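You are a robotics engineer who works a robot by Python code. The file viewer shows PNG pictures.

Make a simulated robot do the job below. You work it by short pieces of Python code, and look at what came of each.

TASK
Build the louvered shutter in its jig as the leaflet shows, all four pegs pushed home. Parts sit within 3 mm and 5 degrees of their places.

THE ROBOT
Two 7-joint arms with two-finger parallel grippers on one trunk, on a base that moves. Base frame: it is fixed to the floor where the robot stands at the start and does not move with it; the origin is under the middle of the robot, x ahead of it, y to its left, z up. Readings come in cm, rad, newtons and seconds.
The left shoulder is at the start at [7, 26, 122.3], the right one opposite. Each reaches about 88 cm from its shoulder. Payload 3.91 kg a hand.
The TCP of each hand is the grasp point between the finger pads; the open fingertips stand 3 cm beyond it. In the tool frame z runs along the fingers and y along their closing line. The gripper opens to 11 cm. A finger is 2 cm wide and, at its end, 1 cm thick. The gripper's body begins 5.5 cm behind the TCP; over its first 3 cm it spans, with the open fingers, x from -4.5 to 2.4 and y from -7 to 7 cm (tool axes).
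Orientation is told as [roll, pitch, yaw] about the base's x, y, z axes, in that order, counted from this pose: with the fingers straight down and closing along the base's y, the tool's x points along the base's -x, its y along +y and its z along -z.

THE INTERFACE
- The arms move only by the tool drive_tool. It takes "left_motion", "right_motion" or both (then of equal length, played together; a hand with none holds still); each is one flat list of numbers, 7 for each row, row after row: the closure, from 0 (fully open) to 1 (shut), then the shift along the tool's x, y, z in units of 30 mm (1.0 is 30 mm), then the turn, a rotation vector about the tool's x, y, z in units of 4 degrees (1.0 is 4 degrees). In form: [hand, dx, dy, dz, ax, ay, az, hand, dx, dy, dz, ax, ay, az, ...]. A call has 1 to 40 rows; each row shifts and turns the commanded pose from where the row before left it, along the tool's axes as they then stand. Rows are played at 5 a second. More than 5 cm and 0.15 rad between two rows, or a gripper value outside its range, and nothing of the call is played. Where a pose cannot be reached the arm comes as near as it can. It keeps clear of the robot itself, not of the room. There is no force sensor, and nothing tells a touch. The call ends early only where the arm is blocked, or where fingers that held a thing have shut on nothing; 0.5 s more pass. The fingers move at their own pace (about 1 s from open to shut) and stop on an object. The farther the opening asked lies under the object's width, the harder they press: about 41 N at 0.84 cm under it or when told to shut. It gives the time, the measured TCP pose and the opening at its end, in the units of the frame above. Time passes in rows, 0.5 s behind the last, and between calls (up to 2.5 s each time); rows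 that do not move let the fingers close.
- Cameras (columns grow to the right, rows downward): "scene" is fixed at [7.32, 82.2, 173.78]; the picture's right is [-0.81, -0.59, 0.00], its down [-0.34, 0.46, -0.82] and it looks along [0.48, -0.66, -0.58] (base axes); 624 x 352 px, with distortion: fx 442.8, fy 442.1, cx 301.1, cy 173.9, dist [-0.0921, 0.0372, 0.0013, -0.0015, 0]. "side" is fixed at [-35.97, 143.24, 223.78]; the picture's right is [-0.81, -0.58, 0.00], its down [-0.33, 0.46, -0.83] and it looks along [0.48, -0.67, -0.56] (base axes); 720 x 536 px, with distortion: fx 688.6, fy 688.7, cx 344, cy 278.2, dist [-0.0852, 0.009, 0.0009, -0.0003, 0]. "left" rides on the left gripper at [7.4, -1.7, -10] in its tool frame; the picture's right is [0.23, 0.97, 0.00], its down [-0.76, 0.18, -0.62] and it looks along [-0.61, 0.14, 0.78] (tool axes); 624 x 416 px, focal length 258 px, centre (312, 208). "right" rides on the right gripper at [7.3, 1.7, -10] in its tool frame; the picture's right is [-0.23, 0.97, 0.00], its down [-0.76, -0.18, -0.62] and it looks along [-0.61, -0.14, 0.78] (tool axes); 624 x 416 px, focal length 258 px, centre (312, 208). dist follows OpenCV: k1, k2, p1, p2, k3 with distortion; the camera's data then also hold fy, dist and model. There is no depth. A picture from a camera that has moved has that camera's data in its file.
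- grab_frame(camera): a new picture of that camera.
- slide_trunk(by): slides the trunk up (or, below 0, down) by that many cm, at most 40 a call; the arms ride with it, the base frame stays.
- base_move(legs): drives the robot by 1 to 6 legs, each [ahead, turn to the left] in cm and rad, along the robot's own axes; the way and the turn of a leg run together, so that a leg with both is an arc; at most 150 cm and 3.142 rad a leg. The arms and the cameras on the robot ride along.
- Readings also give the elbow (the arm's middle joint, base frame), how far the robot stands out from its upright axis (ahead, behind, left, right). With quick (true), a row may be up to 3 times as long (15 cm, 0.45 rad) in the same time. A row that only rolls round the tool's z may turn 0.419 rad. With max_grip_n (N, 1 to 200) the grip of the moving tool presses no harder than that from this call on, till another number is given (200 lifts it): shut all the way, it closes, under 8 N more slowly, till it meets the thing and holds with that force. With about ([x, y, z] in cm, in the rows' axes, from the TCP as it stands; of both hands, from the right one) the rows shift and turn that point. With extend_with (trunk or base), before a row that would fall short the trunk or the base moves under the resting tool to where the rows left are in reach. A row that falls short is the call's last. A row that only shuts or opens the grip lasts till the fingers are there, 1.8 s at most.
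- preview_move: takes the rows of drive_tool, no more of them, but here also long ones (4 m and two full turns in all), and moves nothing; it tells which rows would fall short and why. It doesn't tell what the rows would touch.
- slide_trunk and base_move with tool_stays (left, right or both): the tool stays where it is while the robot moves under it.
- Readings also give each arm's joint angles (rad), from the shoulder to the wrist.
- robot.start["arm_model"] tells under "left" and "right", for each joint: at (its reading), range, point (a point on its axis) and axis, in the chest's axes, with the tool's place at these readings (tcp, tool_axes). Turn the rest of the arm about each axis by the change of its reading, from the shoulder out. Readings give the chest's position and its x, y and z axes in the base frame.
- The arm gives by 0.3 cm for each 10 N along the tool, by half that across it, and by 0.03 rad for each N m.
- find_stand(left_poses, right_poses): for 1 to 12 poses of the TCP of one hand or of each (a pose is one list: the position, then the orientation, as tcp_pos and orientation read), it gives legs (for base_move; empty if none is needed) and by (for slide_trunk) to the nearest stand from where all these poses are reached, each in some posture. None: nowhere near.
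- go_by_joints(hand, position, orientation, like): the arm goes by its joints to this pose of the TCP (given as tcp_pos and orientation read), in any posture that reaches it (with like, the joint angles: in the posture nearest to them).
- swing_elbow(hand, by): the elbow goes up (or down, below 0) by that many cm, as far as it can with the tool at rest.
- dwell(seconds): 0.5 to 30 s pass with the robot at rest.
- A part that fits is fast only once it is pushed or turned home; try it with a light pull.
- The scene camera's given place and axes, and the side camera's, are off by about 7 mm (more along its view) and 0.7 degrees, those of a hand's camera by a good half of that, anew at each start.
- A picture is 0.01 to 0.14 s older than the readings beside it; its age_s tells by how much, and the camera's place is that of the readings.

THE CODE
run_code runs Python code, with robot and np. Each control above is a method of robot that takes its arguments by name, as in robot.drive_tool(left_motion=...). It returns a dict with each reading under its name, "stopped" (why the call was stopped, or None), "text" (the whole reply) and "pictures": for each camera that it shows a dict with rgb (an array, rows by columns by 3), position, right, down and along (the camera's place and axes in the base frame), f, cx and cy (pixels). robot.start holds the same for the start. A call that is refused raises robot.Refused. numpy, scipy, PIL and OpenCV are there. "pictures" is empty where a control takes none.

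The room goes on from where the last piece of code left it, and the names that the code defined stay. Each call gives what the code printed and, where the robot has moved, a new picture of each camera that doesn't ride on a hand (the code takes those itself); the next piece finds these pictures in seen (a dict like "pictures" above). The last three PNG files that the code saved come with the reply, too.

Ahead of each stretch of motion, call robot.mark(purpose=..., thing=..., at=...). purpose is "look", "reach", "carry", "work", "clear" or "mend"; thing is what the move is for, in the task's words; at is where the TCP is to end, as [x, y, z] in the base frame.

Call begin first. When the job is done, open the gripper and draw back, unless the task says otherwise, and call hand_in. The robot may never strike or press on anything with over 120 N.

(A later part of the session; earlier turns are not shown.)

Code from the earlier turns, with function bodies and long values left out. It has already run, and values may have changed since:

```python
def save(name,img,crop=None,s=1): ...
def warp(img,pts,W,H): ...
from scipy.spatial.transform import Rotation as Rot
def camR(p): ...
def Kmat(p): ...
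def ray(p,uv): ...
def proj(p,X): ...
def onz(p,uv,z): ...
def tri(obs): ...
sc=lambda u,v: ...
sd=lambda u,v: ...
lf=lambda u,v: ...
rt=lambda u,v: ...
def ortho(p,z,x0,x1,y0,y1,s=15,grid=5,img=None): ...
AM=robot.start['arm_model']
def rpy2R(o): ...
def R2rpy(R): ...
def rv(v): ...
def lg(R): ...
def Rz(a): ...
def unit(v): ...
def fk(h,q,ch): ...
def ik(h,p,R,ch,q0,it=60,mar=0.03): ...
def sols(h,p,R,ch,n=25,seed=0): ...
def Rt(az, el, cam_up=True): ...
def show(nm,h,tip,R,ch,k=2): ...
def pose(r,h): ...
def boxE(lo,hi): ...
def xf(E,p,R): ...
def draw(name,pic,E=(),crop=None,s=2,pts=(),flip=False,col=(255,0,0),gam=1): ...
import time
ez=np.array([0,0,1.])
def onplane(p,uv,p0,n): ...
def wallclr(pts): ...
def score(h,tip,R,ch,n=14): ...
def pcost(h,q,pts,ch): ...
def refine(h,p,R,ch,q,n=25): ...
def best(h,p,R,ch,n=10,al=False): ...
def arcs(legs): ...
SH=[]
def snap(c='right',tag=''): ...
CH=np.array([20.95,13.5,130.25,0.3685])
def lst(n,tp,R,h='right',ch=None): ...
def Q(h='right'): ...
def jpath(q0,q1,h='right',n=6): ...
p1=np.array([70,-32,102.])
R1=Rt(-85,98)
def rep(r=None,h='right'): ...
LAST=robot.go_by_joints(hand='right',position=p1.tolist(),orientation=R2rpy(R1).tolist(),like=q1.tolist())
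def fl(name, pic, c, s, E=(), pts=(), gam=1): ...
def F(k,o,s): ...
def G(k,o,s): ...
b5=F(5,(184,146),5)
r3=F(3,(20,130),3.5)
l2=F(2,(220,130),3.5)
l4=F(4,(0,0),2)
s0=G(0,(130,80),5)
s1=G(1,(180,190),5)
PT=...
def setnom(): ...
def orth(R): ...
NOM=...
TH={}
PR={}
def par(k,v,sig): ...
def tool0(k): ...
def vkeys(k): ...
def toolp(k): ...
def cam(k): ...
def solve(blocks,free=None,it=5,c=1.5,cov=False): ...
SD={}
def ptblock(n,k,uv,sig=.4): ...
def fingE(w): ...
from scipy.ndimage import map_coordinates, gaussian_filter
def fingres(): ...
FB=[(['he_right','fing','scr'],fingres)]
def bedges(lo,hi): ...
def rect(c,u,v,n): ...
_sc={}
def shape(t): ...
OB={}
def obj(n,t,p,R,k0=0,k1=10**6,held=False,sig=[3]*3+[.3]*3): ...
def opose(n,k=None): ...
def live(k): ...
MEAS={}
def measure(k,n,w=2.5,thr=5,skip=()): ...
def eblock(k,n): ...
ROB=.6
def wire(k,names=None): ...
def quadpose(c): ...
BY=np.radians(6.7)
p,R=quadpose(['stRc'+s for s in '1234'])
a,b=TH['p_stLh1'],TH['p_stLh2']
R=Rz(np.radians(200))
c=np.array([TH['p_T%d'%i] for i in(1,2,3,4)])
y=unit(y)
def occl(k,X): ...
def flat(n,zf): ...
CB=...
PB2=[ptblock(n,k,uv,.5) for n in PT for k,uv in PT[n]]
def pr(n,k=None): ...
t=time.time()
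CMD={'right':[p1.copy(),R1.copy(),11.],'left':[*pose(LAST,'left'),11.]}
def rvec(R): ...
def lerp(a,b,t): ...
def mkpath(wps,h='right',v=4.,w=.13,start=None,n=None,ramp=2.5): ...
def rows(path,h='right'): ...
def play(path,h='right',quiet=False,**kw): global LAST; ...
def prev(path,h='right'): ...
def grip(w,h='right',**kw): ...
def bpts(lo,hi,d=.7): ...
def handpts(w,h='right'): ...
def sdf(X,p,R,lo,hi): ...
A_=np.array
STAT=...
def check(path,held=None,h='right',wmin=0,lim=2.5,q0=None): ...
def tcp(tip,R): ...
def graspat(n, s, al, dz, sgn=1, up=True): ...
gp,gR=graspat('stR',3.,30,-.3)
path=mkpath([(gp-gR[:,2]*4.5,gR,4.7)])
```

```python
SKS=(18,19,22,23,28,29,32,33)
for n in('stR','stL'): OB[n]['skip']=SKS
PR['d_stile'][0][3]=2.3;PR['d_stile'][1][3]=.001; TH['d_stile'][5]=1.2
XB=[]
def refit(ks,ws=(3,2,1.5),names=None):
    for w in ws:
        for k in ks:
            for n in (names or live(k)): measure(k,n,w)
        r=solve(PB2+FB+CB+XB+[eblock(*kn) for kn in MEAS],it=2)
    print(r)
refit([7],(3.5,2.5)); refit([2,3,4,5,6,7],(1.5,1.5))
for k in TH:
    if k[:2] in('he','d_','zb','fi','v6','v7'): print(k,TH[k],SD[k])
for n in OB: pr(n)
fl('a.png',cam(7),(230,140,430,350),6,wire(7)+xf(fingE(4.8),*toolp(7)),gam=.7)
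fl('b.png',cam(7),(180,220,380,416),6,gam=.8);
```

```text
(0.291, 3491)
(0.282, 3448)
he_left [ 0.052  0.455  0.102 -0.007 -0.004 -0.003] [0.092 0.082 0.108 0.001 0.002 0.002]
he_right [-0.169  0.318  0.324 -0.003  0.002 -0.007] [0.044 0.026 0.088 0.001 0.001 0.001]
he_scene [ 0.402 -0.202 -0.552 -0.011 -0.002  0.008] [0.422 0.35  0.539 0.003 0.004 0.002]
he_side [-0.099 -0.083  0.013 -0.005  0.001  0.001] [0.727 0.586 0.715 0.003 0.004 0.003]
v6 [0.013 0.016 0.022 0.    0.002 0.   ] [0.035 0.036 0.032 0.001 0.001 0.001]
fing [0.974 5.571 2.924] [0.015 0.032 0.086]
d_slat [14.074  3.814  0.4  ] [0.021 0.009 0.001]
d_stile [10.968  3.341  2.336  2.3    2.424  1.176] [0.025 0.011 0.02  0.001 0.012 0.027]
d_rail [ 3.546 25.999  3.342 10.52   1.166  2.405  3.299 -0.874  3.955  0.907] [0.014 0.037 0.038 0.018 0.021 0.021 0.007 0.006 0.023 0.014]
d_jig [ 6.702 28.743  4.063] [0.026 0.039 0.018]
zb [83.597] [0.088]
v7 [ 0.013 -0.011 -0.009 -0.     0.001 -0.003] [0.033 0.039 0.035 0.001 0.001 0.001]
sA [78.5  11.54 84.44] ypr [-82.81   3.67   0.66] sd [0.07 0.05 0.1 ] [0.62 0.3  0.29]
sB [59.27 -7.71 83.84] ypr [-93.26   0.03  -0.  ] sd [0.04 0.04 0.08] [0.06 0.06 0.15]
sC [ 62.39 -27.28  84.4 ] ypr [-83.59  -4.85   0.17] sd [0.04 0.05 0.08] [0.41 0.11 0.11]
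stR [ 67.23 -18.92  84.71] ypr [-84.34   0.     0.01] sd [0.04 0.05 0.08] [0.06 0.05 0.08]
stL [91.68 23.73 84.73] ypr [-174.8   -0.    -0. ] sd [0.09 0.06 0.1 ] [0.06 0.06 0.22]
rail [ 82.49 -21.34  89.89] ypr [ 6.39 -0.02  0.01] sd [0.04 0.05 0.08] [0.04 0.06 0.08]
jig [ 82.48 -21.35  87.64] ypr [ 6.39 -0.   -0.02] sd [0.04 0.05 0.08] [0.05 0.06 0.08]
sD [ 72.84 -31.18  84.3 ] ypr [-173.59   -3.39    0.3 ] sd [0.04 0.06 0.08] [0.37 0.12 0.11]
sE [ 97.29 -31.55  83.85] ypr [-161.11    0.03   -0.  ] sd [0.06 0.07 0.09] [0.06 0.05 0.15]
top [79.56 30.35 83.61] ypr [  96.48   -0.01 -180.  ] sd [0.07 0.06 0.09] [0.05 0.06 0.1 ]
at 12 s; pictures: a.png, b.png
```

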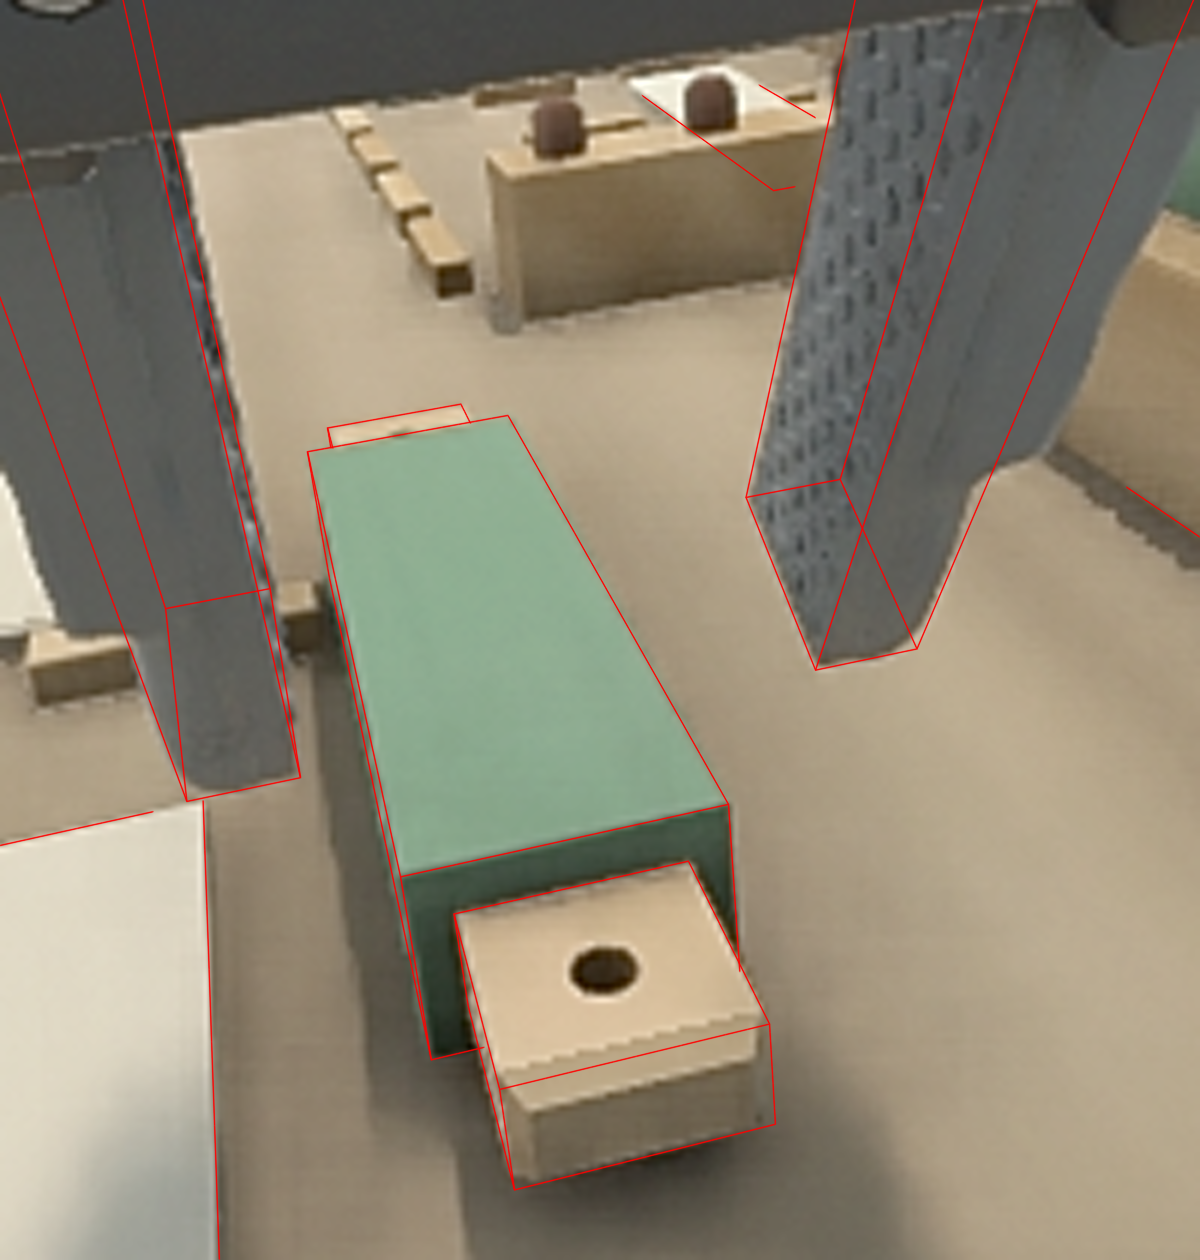

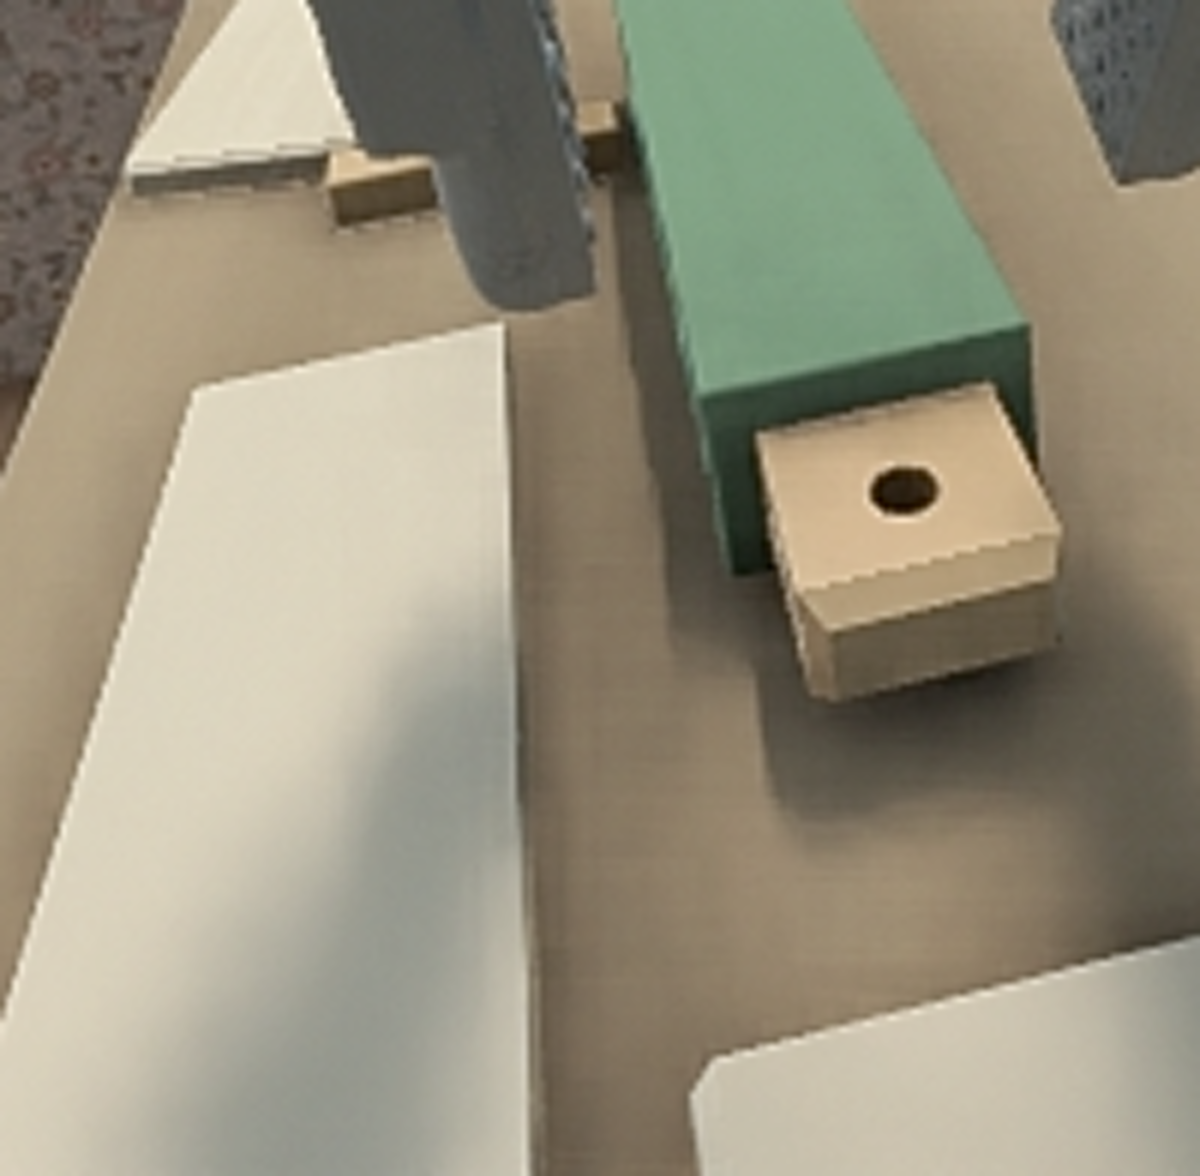

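```python
f7=F(7,(230,140),6)
for n,o in {'b1':[b5(951,798),f7(487,150),l2(634,313),r3(635,216)],'b2':[b5(1028,797),f7(508,179),l2(695,316),r3(683,208)],'b3':[b5(916,467),l2(620,128)],'b4':[b5(979,468),l2(667,131)]}.items(): print(n,tri([(cam(k),u) for k,u in o]))
gp,gR=graspat('stR',3.,30,-.3)
path=mkpath([(gp,gR)],v=1.8); check(path); play(path); grip(0)
j=snap('right','gripR'); fl('a.png',cam(j),(100,130,624,416),2.6,wire(j));
```

```text
b1 (array([69.431,  0.891, 87.034]), array([0.071, 0.098, 0.379, 0.297]))
b2 (array([69.735, -2.079, 87.032]), array([0.124, 0.059, 0.117, 0.064]))
b3 (array([83.48 ,  2.426, 87.53 ]), array([0.031, 0.031]))
b4 (array([83.765, -0.39 , 87.616]), array([0.057, 0.057]))
5 rows; ik err 0.000 margin 0.73 [ 0.55  1.55 -1.33  1.76 -0.59  0.32  0.44] fing-stR 0.68@4 fing-sC 0.44@3 fing-board 0.41@4
t 13.4 stopped None [67.62, -23.44, 86.94] [-0.001, -0.522, 1.668] w 4.69 q [0.548, 1.545, -1.325, 1.765, -0.586, 0.318, 0.442] elb [53.12, -42.36, 127.08] chest [20.99, 13.51, 130.33]
   err [-0.06 -0.05 -0.07] [-0.09 -0.05 -0.12]
t 14.1 stopped None [67.89, -23.48, 86.95] [-0.001, -0.522, 1.668] w 3.3 q [0.548, 1.546, -1.325, 1.765, -0.588, 0.319, 0.442] elb [52.92, -42.85, 127.19] chest [20.98, 13.52, 130.33]
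   err [ 0.21 -0.09 -0.06] [-0.09 -0.05 -0.12]
at 14 s; pictures: scene, side, a.png
```

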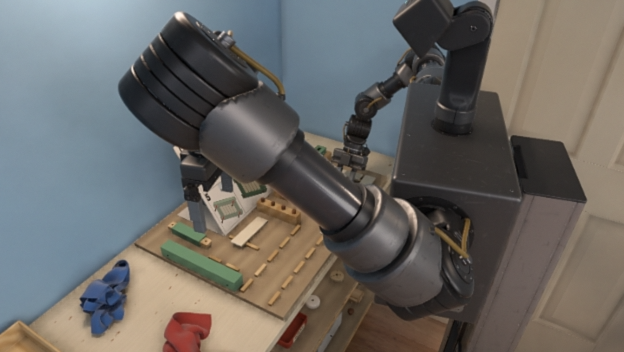

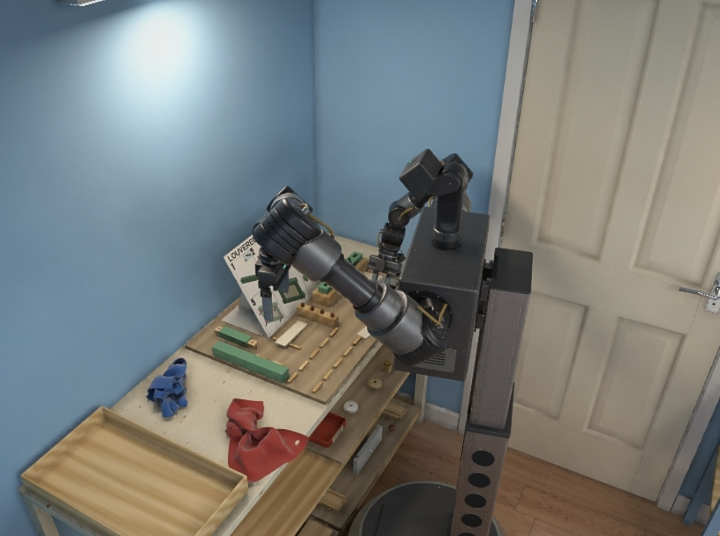

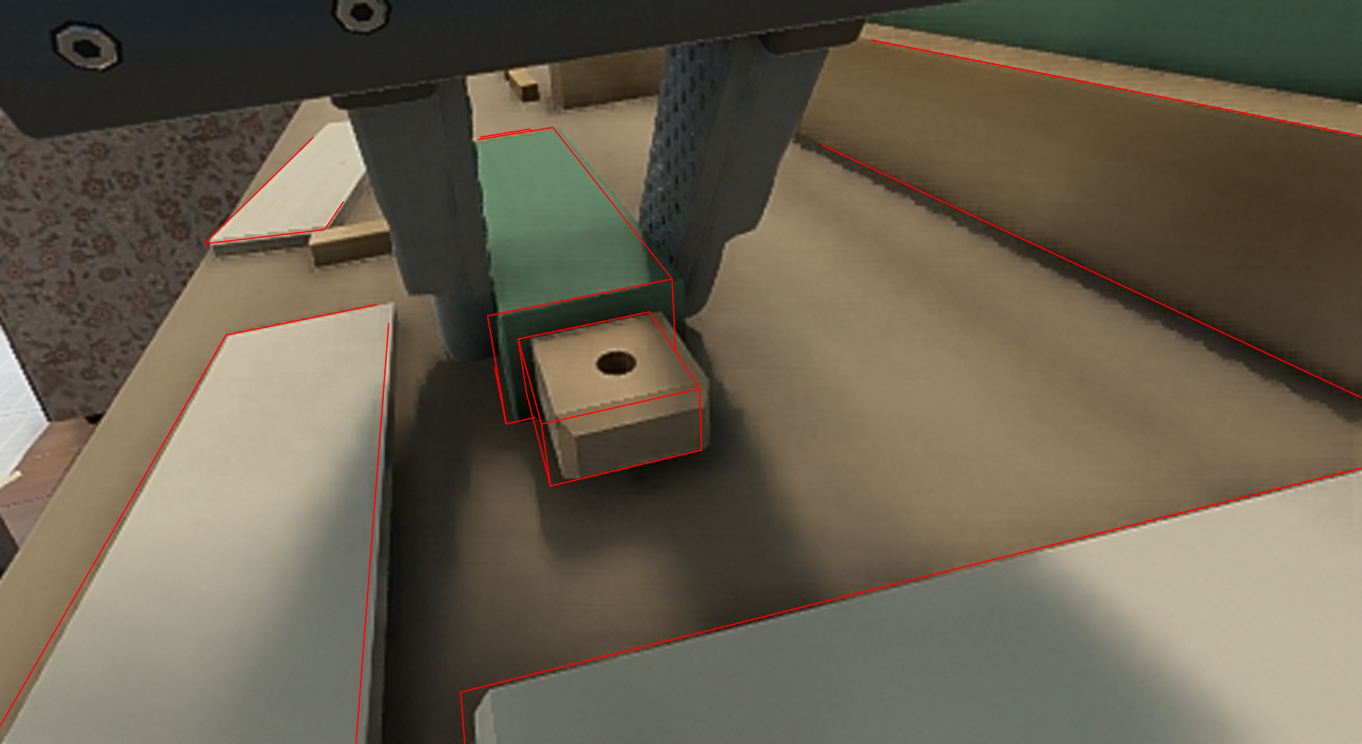

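```python
def snap(c='right',tag='',free=True):
    r=robot.grab_frame(camera=c); p=r['pictures'][c]; p['cam']=c; p['tag']=tag; p['last']=LAST
    if free and c in CMD: p['cmd']=(CMD[c][0].copy(),CMD[c][1].copy())
    SH.append(p); return len(SH)-1
def tool0(k):
    s=SH[k]
    if 'tp' not in s:
        h=s['cam']; p,R=pose(s['last'],h); R2=orth(camR(s))@NOM[h][1].T; Rm=orth(R+R2); pm=(p+s['position']-Rm@NOM[h][0])/2
        s['meas']=(pm,Rm)
        s['tp']=((pm+s['cmd'][0])/2,orth(Rm+s['cmd'][1])) if 'cmd' in s else (pm,Rm)
    return s['tp']
SH[8]['cmd']=(gp,gR); SH[8].pop('tp'); SH[6]['cmd']=(p1,R1); SH[6].pop('tp')
for k in (2,3,4,5,7): PR['v%d'%k][1][:3]=.075
par('d_blk',[14.5,2.9,3.5],.4); obj('blk','blk',[76.75,.2,87.05],Rz(BY)); CB.append(flat('blk',lambda:TH['d_blk'][2]))
def hold(n,k,sig=[.15,.05,.1,.02,.02,.01],nm=None):
    p,R=opose(n); OB[n]['k1']=k-1; tp,tR,_=CMD['right']; q=tR.T@(p-tp); q[1]=0; nm=nm or n+'_h'
    obj(nm,OB[n]['t'],q,tR.T@R,k0=k,held=True,sig=sig); OB[nm]['skip']=OB[n].get('skip',())
    return nm
hn=hold('stR',8)
refit([2,3,5,6,7,8],(3,2,1.5)); pr(hn); print(PR[hn][0],TH[hn],TH['v8'],TH['he_right'],TH['zb'],TH['d_stile'])
def toolfor(n,p,R):
    hp,hR=opose(n); T=R@hR.T; return p-T@hp,T
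def stile_goal(s,up=0):
    p,R=opose('rail'); R=Rz(np.arctan2(R[1,0],R[0,0])); return p+R[:,1]*s*10.5+ez*(5.5+up),np.array([ez,np.cross(-R[:,0],ez),-R[:,0]]).T
tp_,tR_=toolfor(hn,*stile_goal(-1,3.2))
mid=lerp((gp,gR,0),(tp_,tR_,0),.75)
path=mkpath([(gp+ez*8,gR),(tp_+[-9,2,3.5],mid[1]),(tp_+[0,0,2.5],tR_),(tp_,tR_)]); check(path,hn,wmin=3.3); prev(path)
fl('a.png',cam(8),(100,130,624,416),2.6,wire(8));
```

```text
(0.285, 3977)
stR_h [-2.76 -0.01  4.33] ypr [ -0.25  29.98 179.91] sd [0.04 0.02 0.07] [0.3  0.12 0.13]
[-2.748  0.     4.24   0.     0.     0.   ] [-2.765 -0.013  4.325  0.001  0.     0.004] [-0.005  0.024  0.007  0.    -0.001 -0.002] [-0.215  0.312  0.331 -0.002  0.003 -0.007] [83.572] [10.944  3.332  2.342  2.3    2.421  1.177]
20 rows; ik err 0.000 margin 0.21 [ 0.92  1.82 -1.77  2.03  0.34 -0.41 -1.56] fing-board 1.60@0 fing-sC 1.41@0 held-board 1.16@0 held-sC 2.16@0 held-rail 0.93@19
preview: every row is in reach
at 14 s; pictures: scene, side, a.png
```

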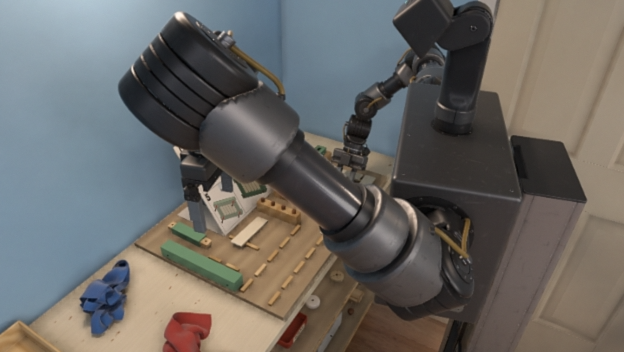

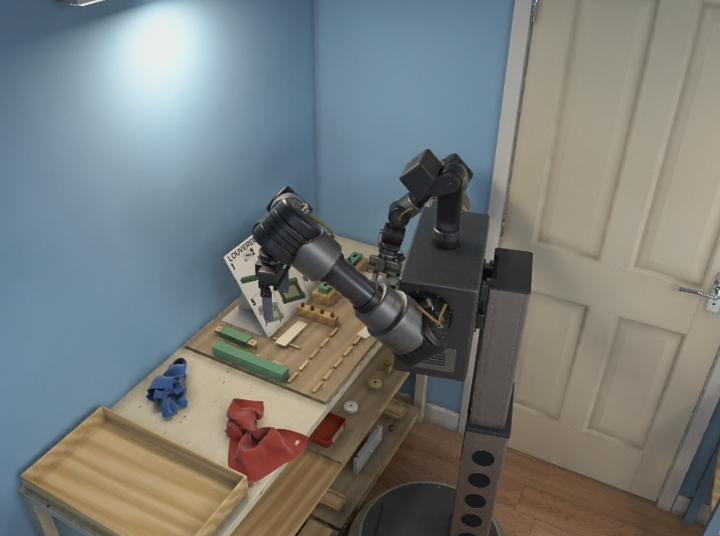

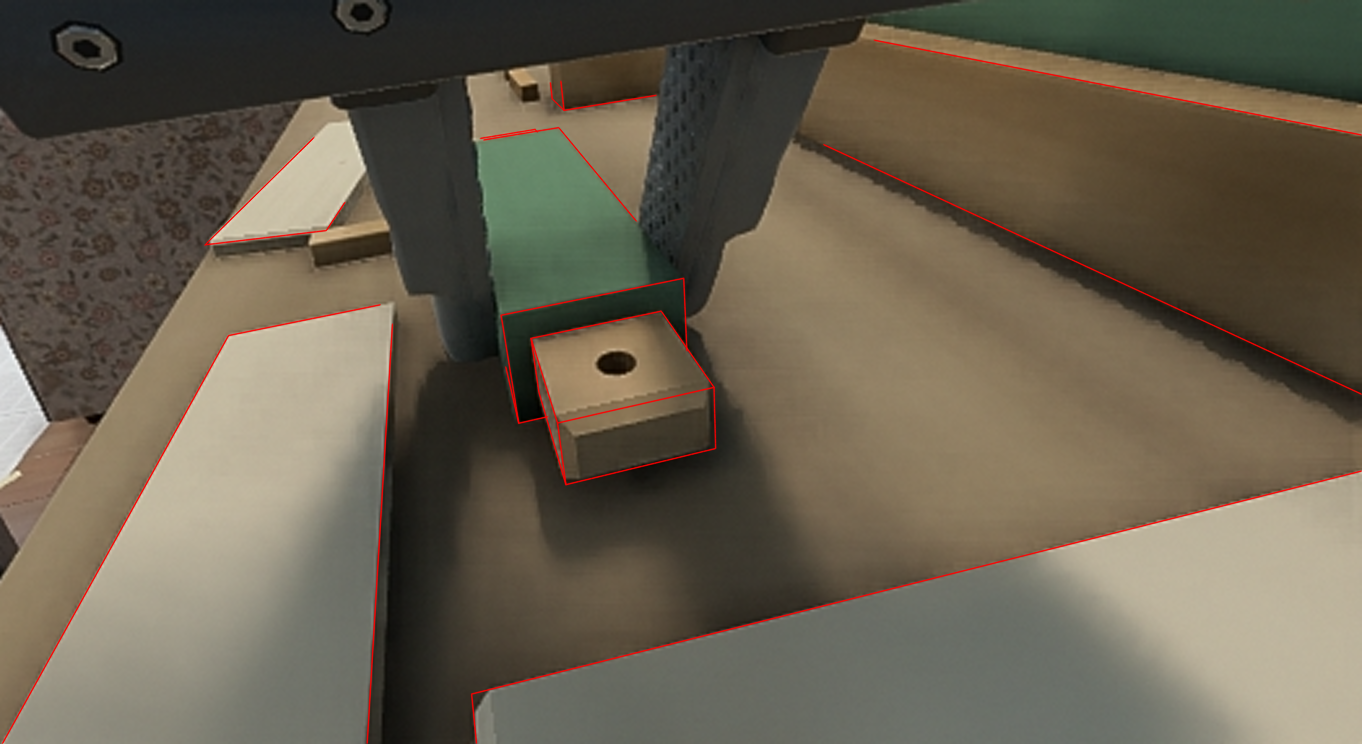

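```python
robot.mark(purpose='carry',thing='stile',at=(tp_-ez*3.2).tolist()); play(path)
j=snap('right','hoverR'); fl('a.png',cam(j),(0,130,624,416),2.3,wire(j));
```

```text
t 18.5 stopped None [81.39, -32.07, 103.1] [-0.009, 1.045, -3.044] w 3.31 q [0.895, 1.813, -1.751, 2.03, 0.34, -0.417, -1.55] elb [45.49, -45.16, 133.76] chest [21.02, 13.49, 130.32]
   err [ 0.09 -0.03 -0.04] [ 0.02  0.15 -0.36]
at 18 s; pictures: scene, side, a.png
```

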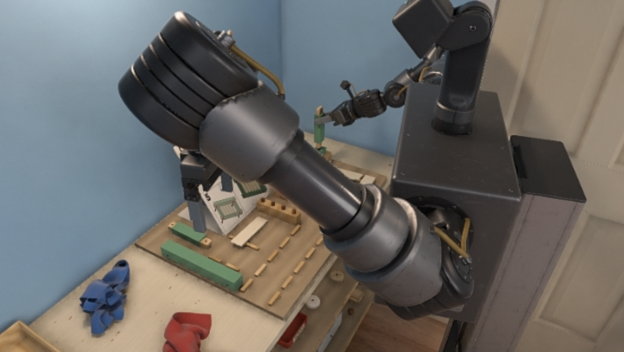

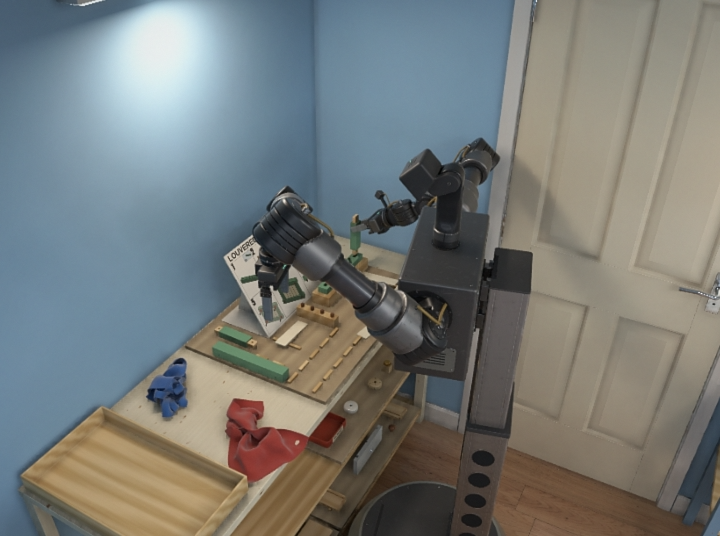

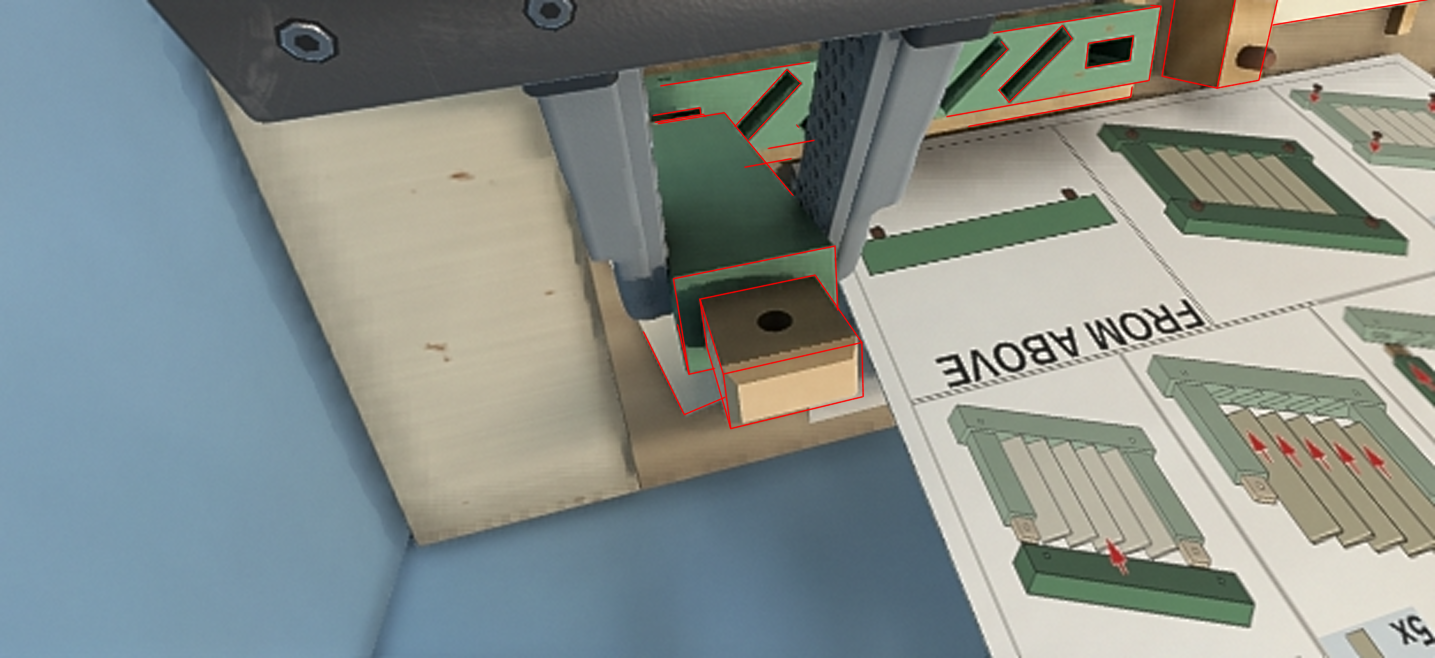

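```python
refit([9],(2.5,1.5,1.5)); print(TH[hn],TH['v9'],TH['he_right'],SD['he_right'],TH['zb']); pr('rail')
def inrail(n,k,loc):
    p,R=opose(n,k); rp,rR=opose('rail'); X=(p+np.array(loc)@R.T-rp)@rR; return X,rR.T@R
print(*inrail(hn,9,[[-7.8,0,0],[7.8,0,0]]),sep='\n')
draw('a.png',cam(9),wire(9),(200,190,400,290),7,gam=.8); draw('b.png',cam(9),(),(0,0,300,290),4);
```

```text
(0.292, 4363)
[-2.789 -0.008  4.327  0.     0.002  0.005] [ 0.001 -0.032 -0.01   0.001  0.001 -0.   ] [-0.234  0.312  0.352 -0.002  0.003 -0.007] [0.036 0.02  0.052 0.001 0.001 0.001] [83.572]
rail [ 82.47 -21.28  89.89] ypr [ 6.45 -0.02 -0.02] sd [0.03 0.04 0.05] [0.04 0.06 0.07]
[[  0.009 -10.578   0.865]
 [  0.072 -10.594  16.465]]
[[ 0.004  0.004 -1.   ]
 [-0.001  1.     0.004]
 [ 1.     0.001  0.004]]
at 18 s; pictures: a.png, b.png
```

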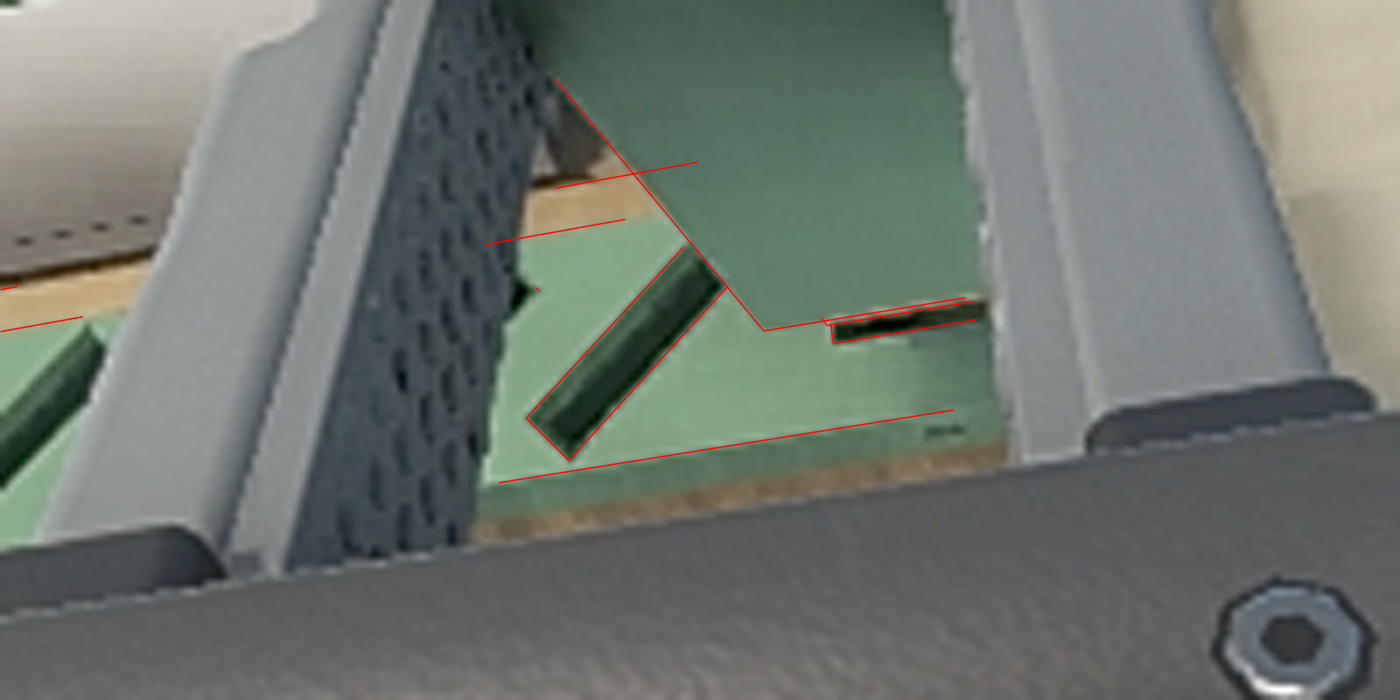

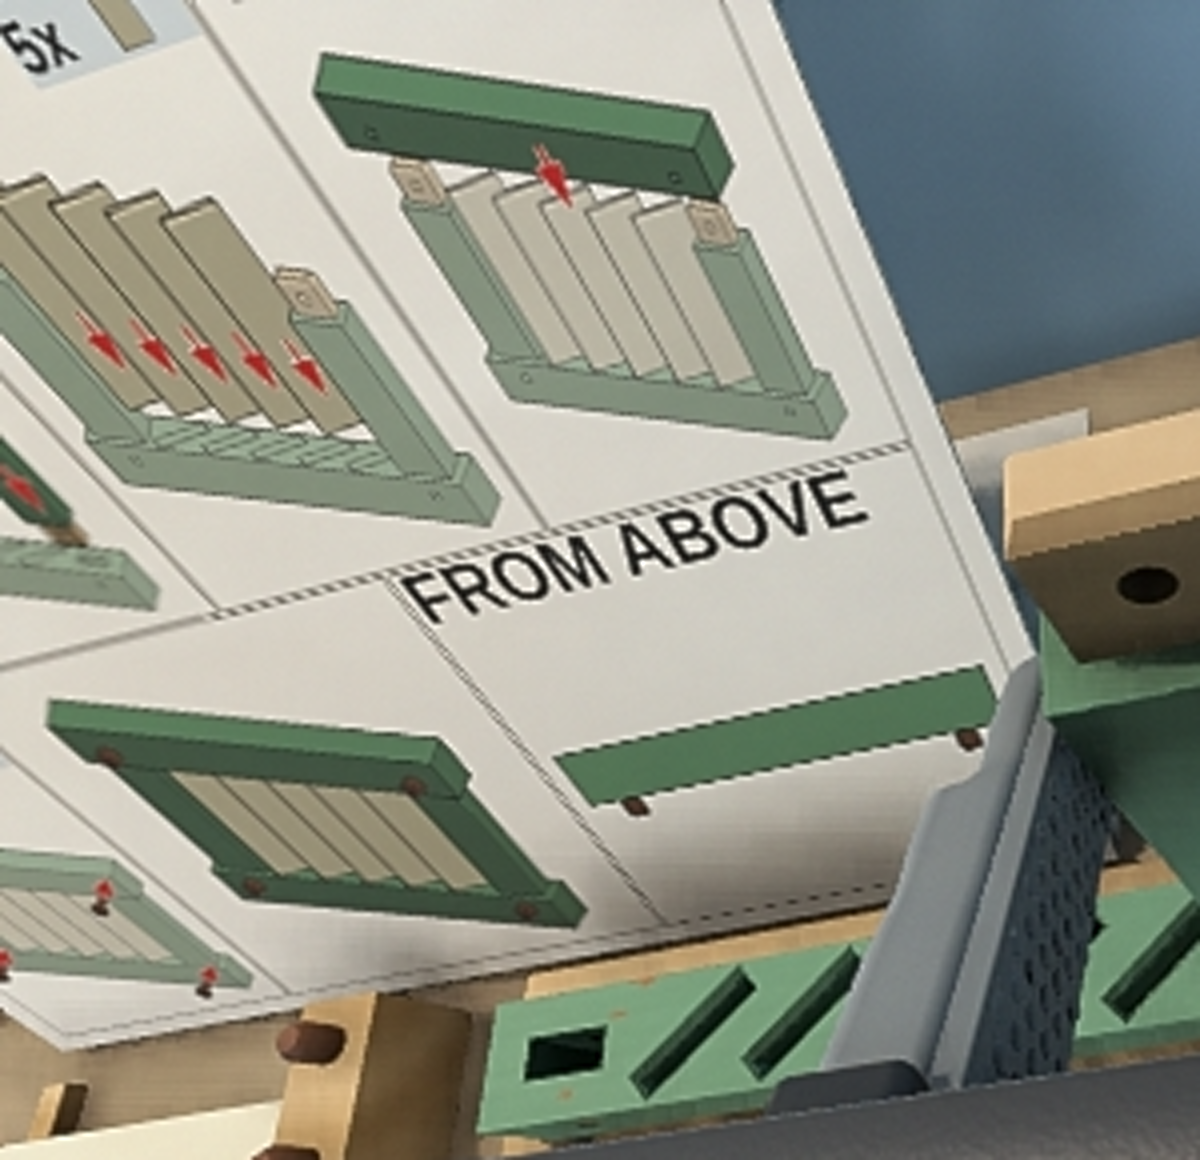

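```python
def corr(k,p,R):
    # commanded pose that brings the measured tool of shot k to p,R
    mp,mR=toolp(k); cp,cR=SH[k]['cmd']; return p+cp-mp,cR@mR.T@R
a,aR=corr(9,*toolfor(hn,*stile_goal(-1,0)))
path=mkpath([(a+ez*2.7,aR),(a+ez*2.2,aR),(a-ez*.15,aR)],v=.5)
robot.mark(purpose='work',thing='stile',at=a.tolist()); play(path)
def locfit(k,free=(),ws=(4,2.5,1.5),names=None):
    for w in ws:
        for n in (names or live(k)): measure(k,n,w)
        r=solve([eblock(*kn) for kn in MEAS if kn[0]==k or kn[1] in free],free=['v%d'%k]+list(free),it=3)
    print('fit',r,'v',TH['v%d'%k])
j=snap('right','inR',False); locfit(j); print(*inrail(hn,j,[[-5.5,0,0],[7.8,0,0]]),sep='\n')
draw('a.png',cam(j),wire(j),(0,80,420,310),3.4,gam=.8);draw('b.png',cam(j),(),(200,190,400,290),7,gam=.8);
```

```text
t 20.6 stopped None [81.29, -32.15, 100.05] [-0.015, 1.054, -3.04] w 3.31 q [0.859, 1.74, -1.834, 1.967, 0.483, -0.407, -1.588] elb [47.71, -44.67, 131.91] chest [20.94, 13.53, 130.32]
   err [ 0.05 -0.18  0.24] [ 0.26 -0.14 -0.05]
fit (0.37, 427) v [-0.029 -0.014 -0.075  0.001  0.001  0.001]
[[  0.033 -10.505  -0.055]
 [ -0.034 -10.562  13.245]]
[[-0.005 -0.003 -1.   ]
 [-0.004  1.    -0.003]
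 [ 1.     0.004 -0.005]]
at 21 s; pictures: scene, side, a.png, b.png
```

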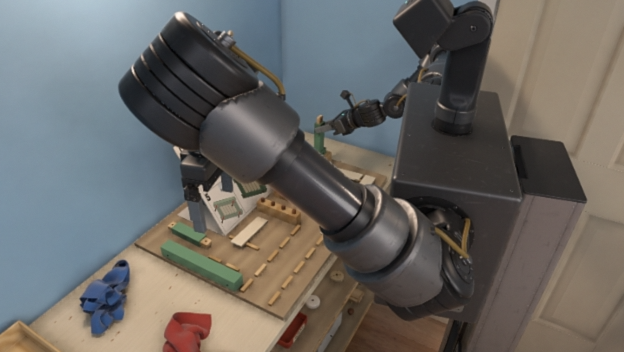

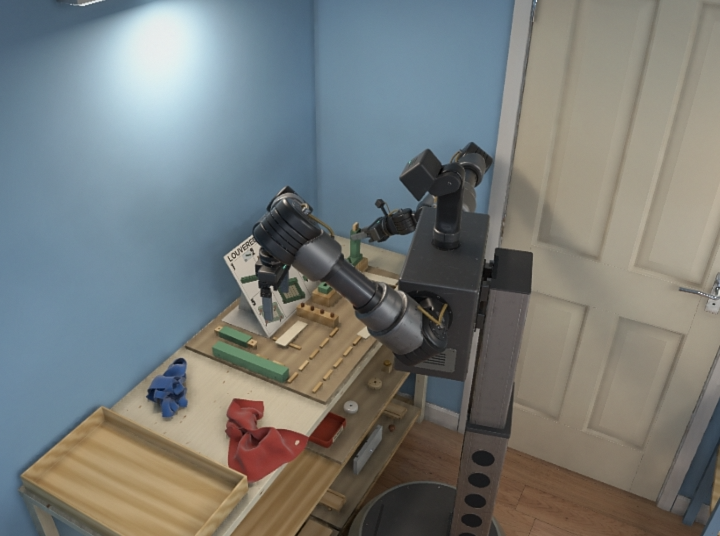

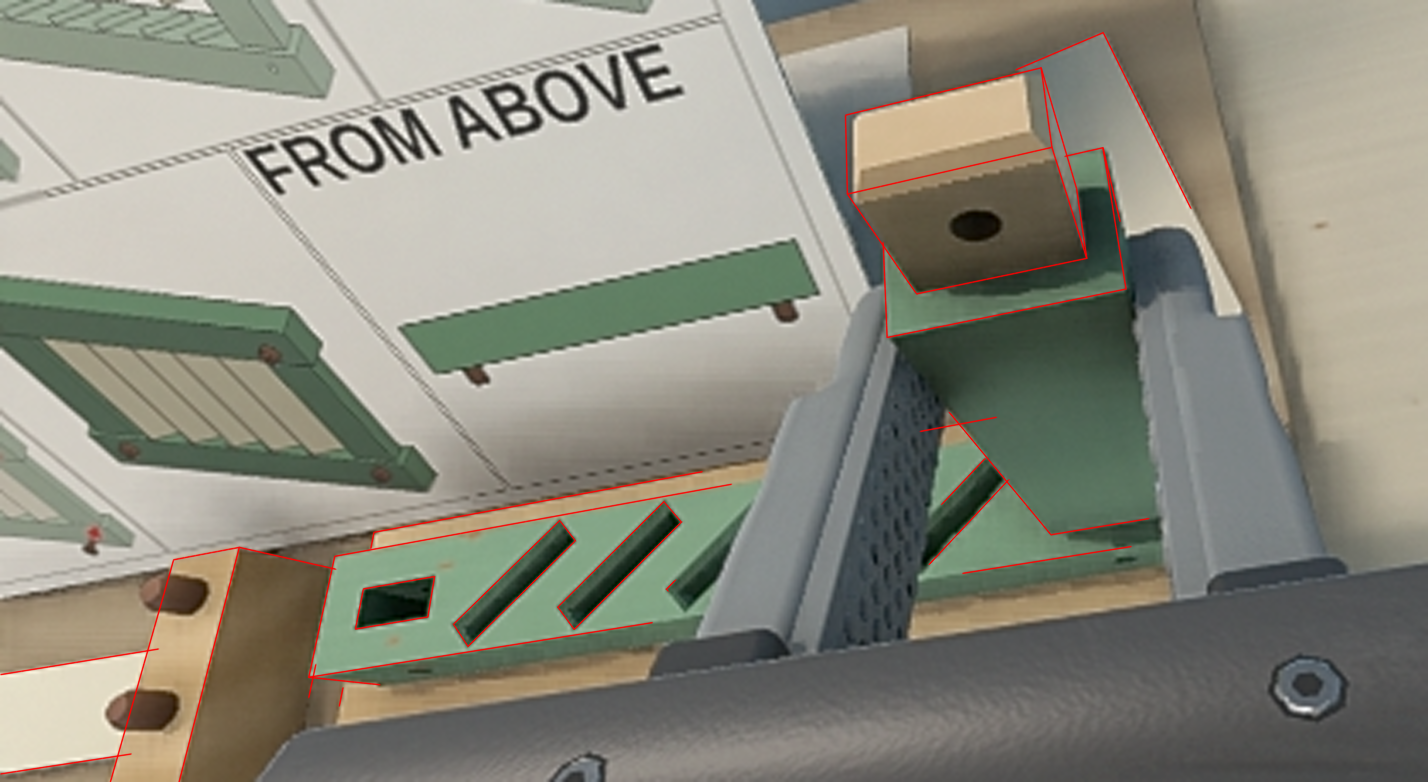

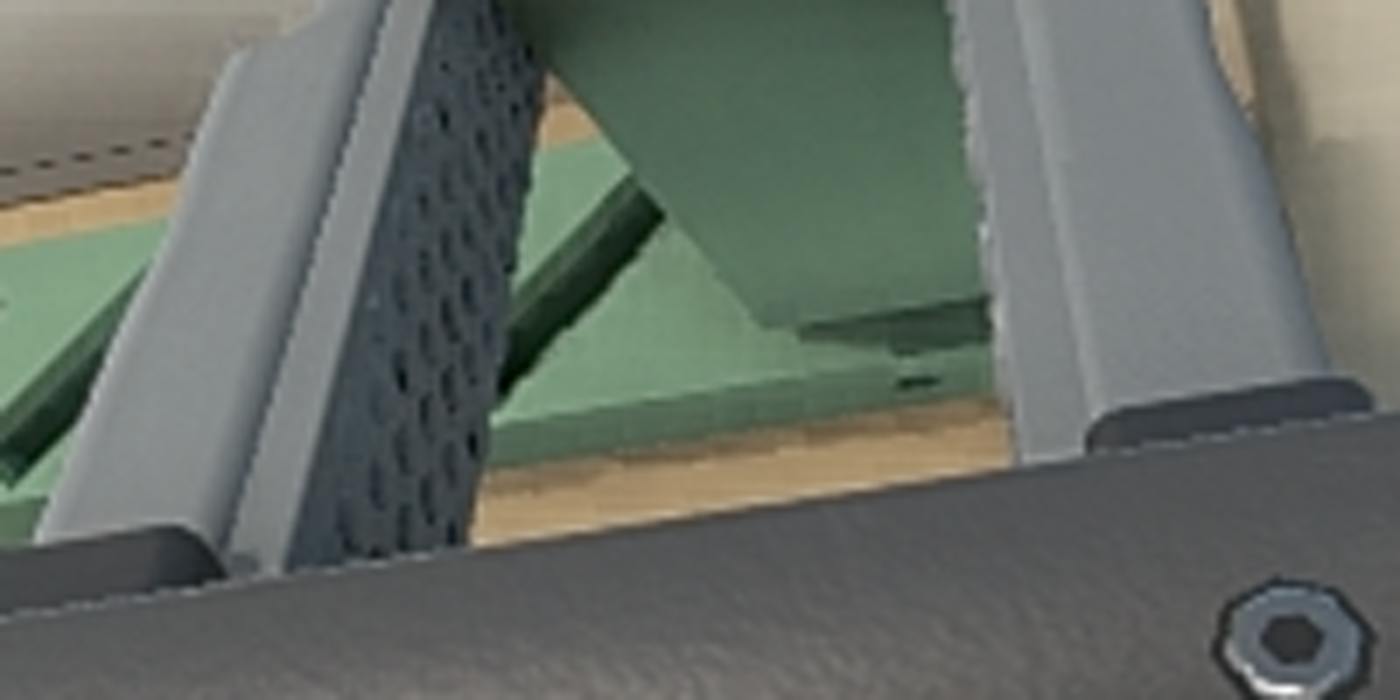

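```python
g9=G(9,(0,0),4)
print(tri([(cam(k),u) for k,u in [b5(587,468),l2(391,137),l4(988,623),g9(62,1048)]]))
print(tri([(cam(k),u) for k,u in [l4(1222,324),s0(215,335),s1(216,333)]]))
def place(hn,n,p=None,R=None):
    k=len(SH)-1
    if p is None: p,R=opose(hn,k)
    OB[hn]['k1']=k; obj(n,OB[hn]['t'],p,R,k0=k+1,sig=[.2]*3+[.03]*3); OB[n]['skip']=OB[hn].get('skip',())
place(hn,'stR_in',*stile_goal(-1))
gp,gR=graspat('stL',3.,32,-.3)
c0=(CMD['right'][0],CMD['right'][1],5.2)
path=mkpath([(c0[0]-c0[1][:,2]*9,c0[1],5.2),([72,-6,106],Rt(-85,100),5.2),(gp-gR[:,2]*9,gR,4.9),(gp-gR[:,2]*4,gR,4.9)],start=c0,w=.145)
check(path+mkpath([(gp,gR)],start=path[-1])); prev(path)
```

```text
(array([83.302, 17.208, 84.052]), array([0.063, 0.196, 0.028, 0.118]))
(array([100.513,  17.156, 108.552]), array([0.405, 0.317, 0.216]))
31 rows; ik err 0.010 margin 0.03 [ 1.19  0.25 -1.59  1.22 -1.06 -0.82  2.64] fing-stR_in 0.90@0 fing-leaf 1.17@27 fing-stL 0.78@29 fing-top 1.84@29 fing-board 0.37@30 body-leaf 0.85@30 cam-top 2.34@30
preview: right hand would fall short: row 21, 22, 23, 24, 25, 26, 27, 28 (row 21: joint 1, 2 at its end (1 is at the shoulder); short by 1.1 cm and 0.052 rad; another posture of the arm reaches the last pose; with extend_with the robot looks for a place from which the rows are in reach)
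at 21 s; pictures: scene, side
```

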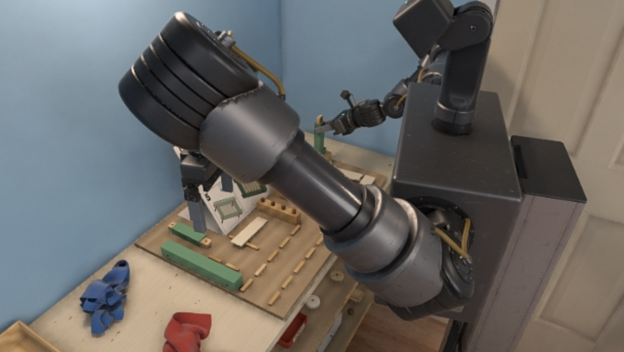

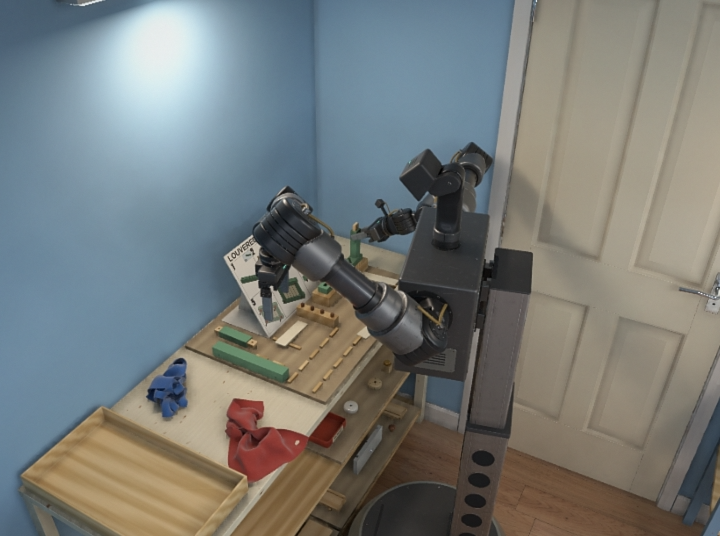

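```python
def via(a,b,fr=(.33,.66),q0=None,qb=None,h='right',off=(0,0,0)):
    qa=ik(h,a[0],a[1],CH,Q(h) if q0 is None else q0)[0]; q1,e,_=ik(h,b[0],b[1],CH,qa if qb is None else np.array(qb))
    if e>2e-3: print('via: ik fails',e)
    out=[]
    for f in fr:
        p,R,_,_=fk(h,qa+(q1-qa)*f,CH); out.append((p+np.array(off)*np.sin(np.pi*f),orth(R),a[2]+(b[2]-a[2])*f))
    return [a]+out+[b]
W=via((c0[0]-c0[1][:,2]*7,c0[1],5.2),(gp-gR[:,2]*8,gR,4.9),qb=[.9,.25,-1.,1.3,-.9,-1.1,2.0])
for w_ in W: print(w_[0],w_[1][:,2])
path=mkpath(W+[(gp-gR[:,2]*4,gR,4.9)],start=c0,w=.145)
check(path+mkpath([(gp,gR)],start=path[-1])); prev(path)
```

```text
[ 75.206 -32.679 103.289] [ 0.862  0.102 -0.497]
[ 88.652 -11.413  94.287] [ 0.783  0.121 -0.61 ]
[90.935  8.499 94.121] [ 0.727  0.04  -0.685]
[82.846 22.94  93.732] [ 0.528  0.048 -0.848]
29 rows; ik err 0.000 margin 0.03 [ 0.78  0.22 -0.83  1.27 -0.88 -1.28  1.87] fing-stR_in 0.32@3 fing-leaf -0.15@13 fing-stL 0.78@27 fing-top 1.84@27 fing-board 0.37@28 body-leaf 0.85@28 cam-top 2.34@28
preview: every row is in reach
at 21 s; pictures: scene, side
```

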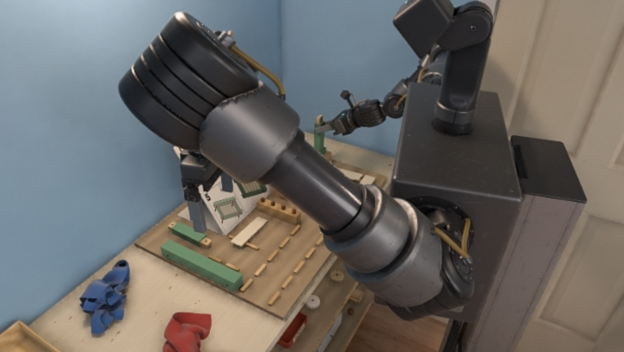

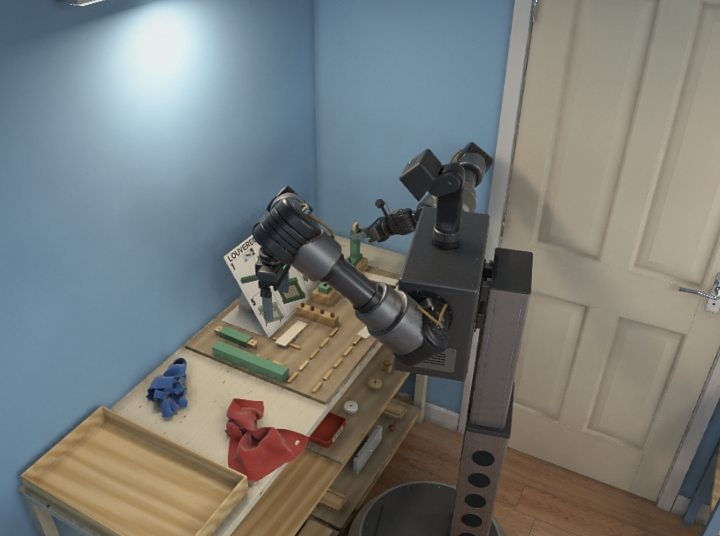

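```python
_check=check
def check(path,held=None,h='right',wmin=0,lim=2.5,q0=None):
    global RES
    obs=[(n,*v) for n,v in STAT.items()]
    for n in live(len(SH)):
        if not OB[n]['held']: obs+=[(n,*opose(n),lo,hi) for lo,hi in shape(OB[n]['t'])[1]]
    res={};q=Q(h) if q0 is None else q0; emax=0; rg=np.array(AM[h]['range']); mm=9
    for i,(p,R,w) in enumerate(path):
        G_={k:p+X@R.T for k,X in handpts(max(w,wmin),h).items()}
        if held:
            hp,hR=opose(held); G_['held']=p+(hp+np.vstack([bpts(lo,hi,.5) for lo,hi in shape(OB[held]['t'])[1]])@hR.T)@R.T
        q,e,pts=ik(h,p,R,CH,q,20); emax=max(e,emax); mm=min(mm,np.minimum(q-rg[:,0],rg[:,1]-q).min())
        G_['arm']=pts[3]+np.linspace(0,1,8)[:,None]*(pts[4]-pts[3])
        for k,X in G_.items():
            for n,a,b,lo,hi in obs:
                d=sdf(X,a,b,lo,hi).min()-(6.5 if k=='arm' else 0)
                if d<res.get((k,n),(lim,))[0]: res[k,n]=(round(float(d),2),i)
    print(len(path),'rows; ik err %.3f margin %.2f'%(emax,mm),q.round(2),' '.join('%s-%s %.2f@%d'%(*k,*v) for k,v in res.items()))
    RES=res; return min([v[0] for v in res.values()]+[lim])
W=via((c0[0]-c0[1][:,2]*8,c0[1],5.2),(gp-gR[:,2]*8,gR,4.9),qb=[.9,.25,-1.,1.3,-.9,-1.1,2.0],off=(-10,0,6))
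path=mkpath(W+[(gp-gR[:,2]*4,gR,4.9)],start=c0,w=.145)
if check(path)>.8 and prev(path):
    robot.mark(purpose='clear',thing='stile',at=W[0][0].tolist()); grip(5.2)
    robot.mark(purpose='reach',thing='stile',at=gp.tolist()); play(path)
    j=snap('right','preL'); fl('a.png',cam(j),(0,100,624,416),2.3,wire(j))
```

```text
26 rows; ik err 0.001 margin 0.03 [ 1.24  0.26 -1.57  1.36 -1.25 -0.84  2.83] fing-stR_in 0.90@0 fing-leaf 1.17@25 fing-stL 1.67@25 fing-top 2.44@25
preview: every row is in reach
t 21.4 stopped None [81.14, -32.08, 99.81] [-0.015, 1.054, -3.04] w 5.2 q [0.857, 1.738, -1.836, 1.965, 0.487, -0.407, -1.588] elb [47.88, -44.77, 131.87] chest [20.98, 13.51, 130.32]
   err [-0.1  -0.11 -0.  ] [ 0.26 -0.14 -0.05]
t 27.2 stopped None [85.11, 23.01, 90.36] [0.002, -0.558, 0.085] w 4.85 q [1.299, 0.253, -1.681, 1.374, -1.208, -0.768, 2.894] elb [72.88, -1.55, 119.97] chest [20.99, 13.39, 130.25]
   err [ 0.15 -0.12  0.02] [ 0.09  0.03 -0.29]
at 27 s; pictures: scene, side, a.png
```

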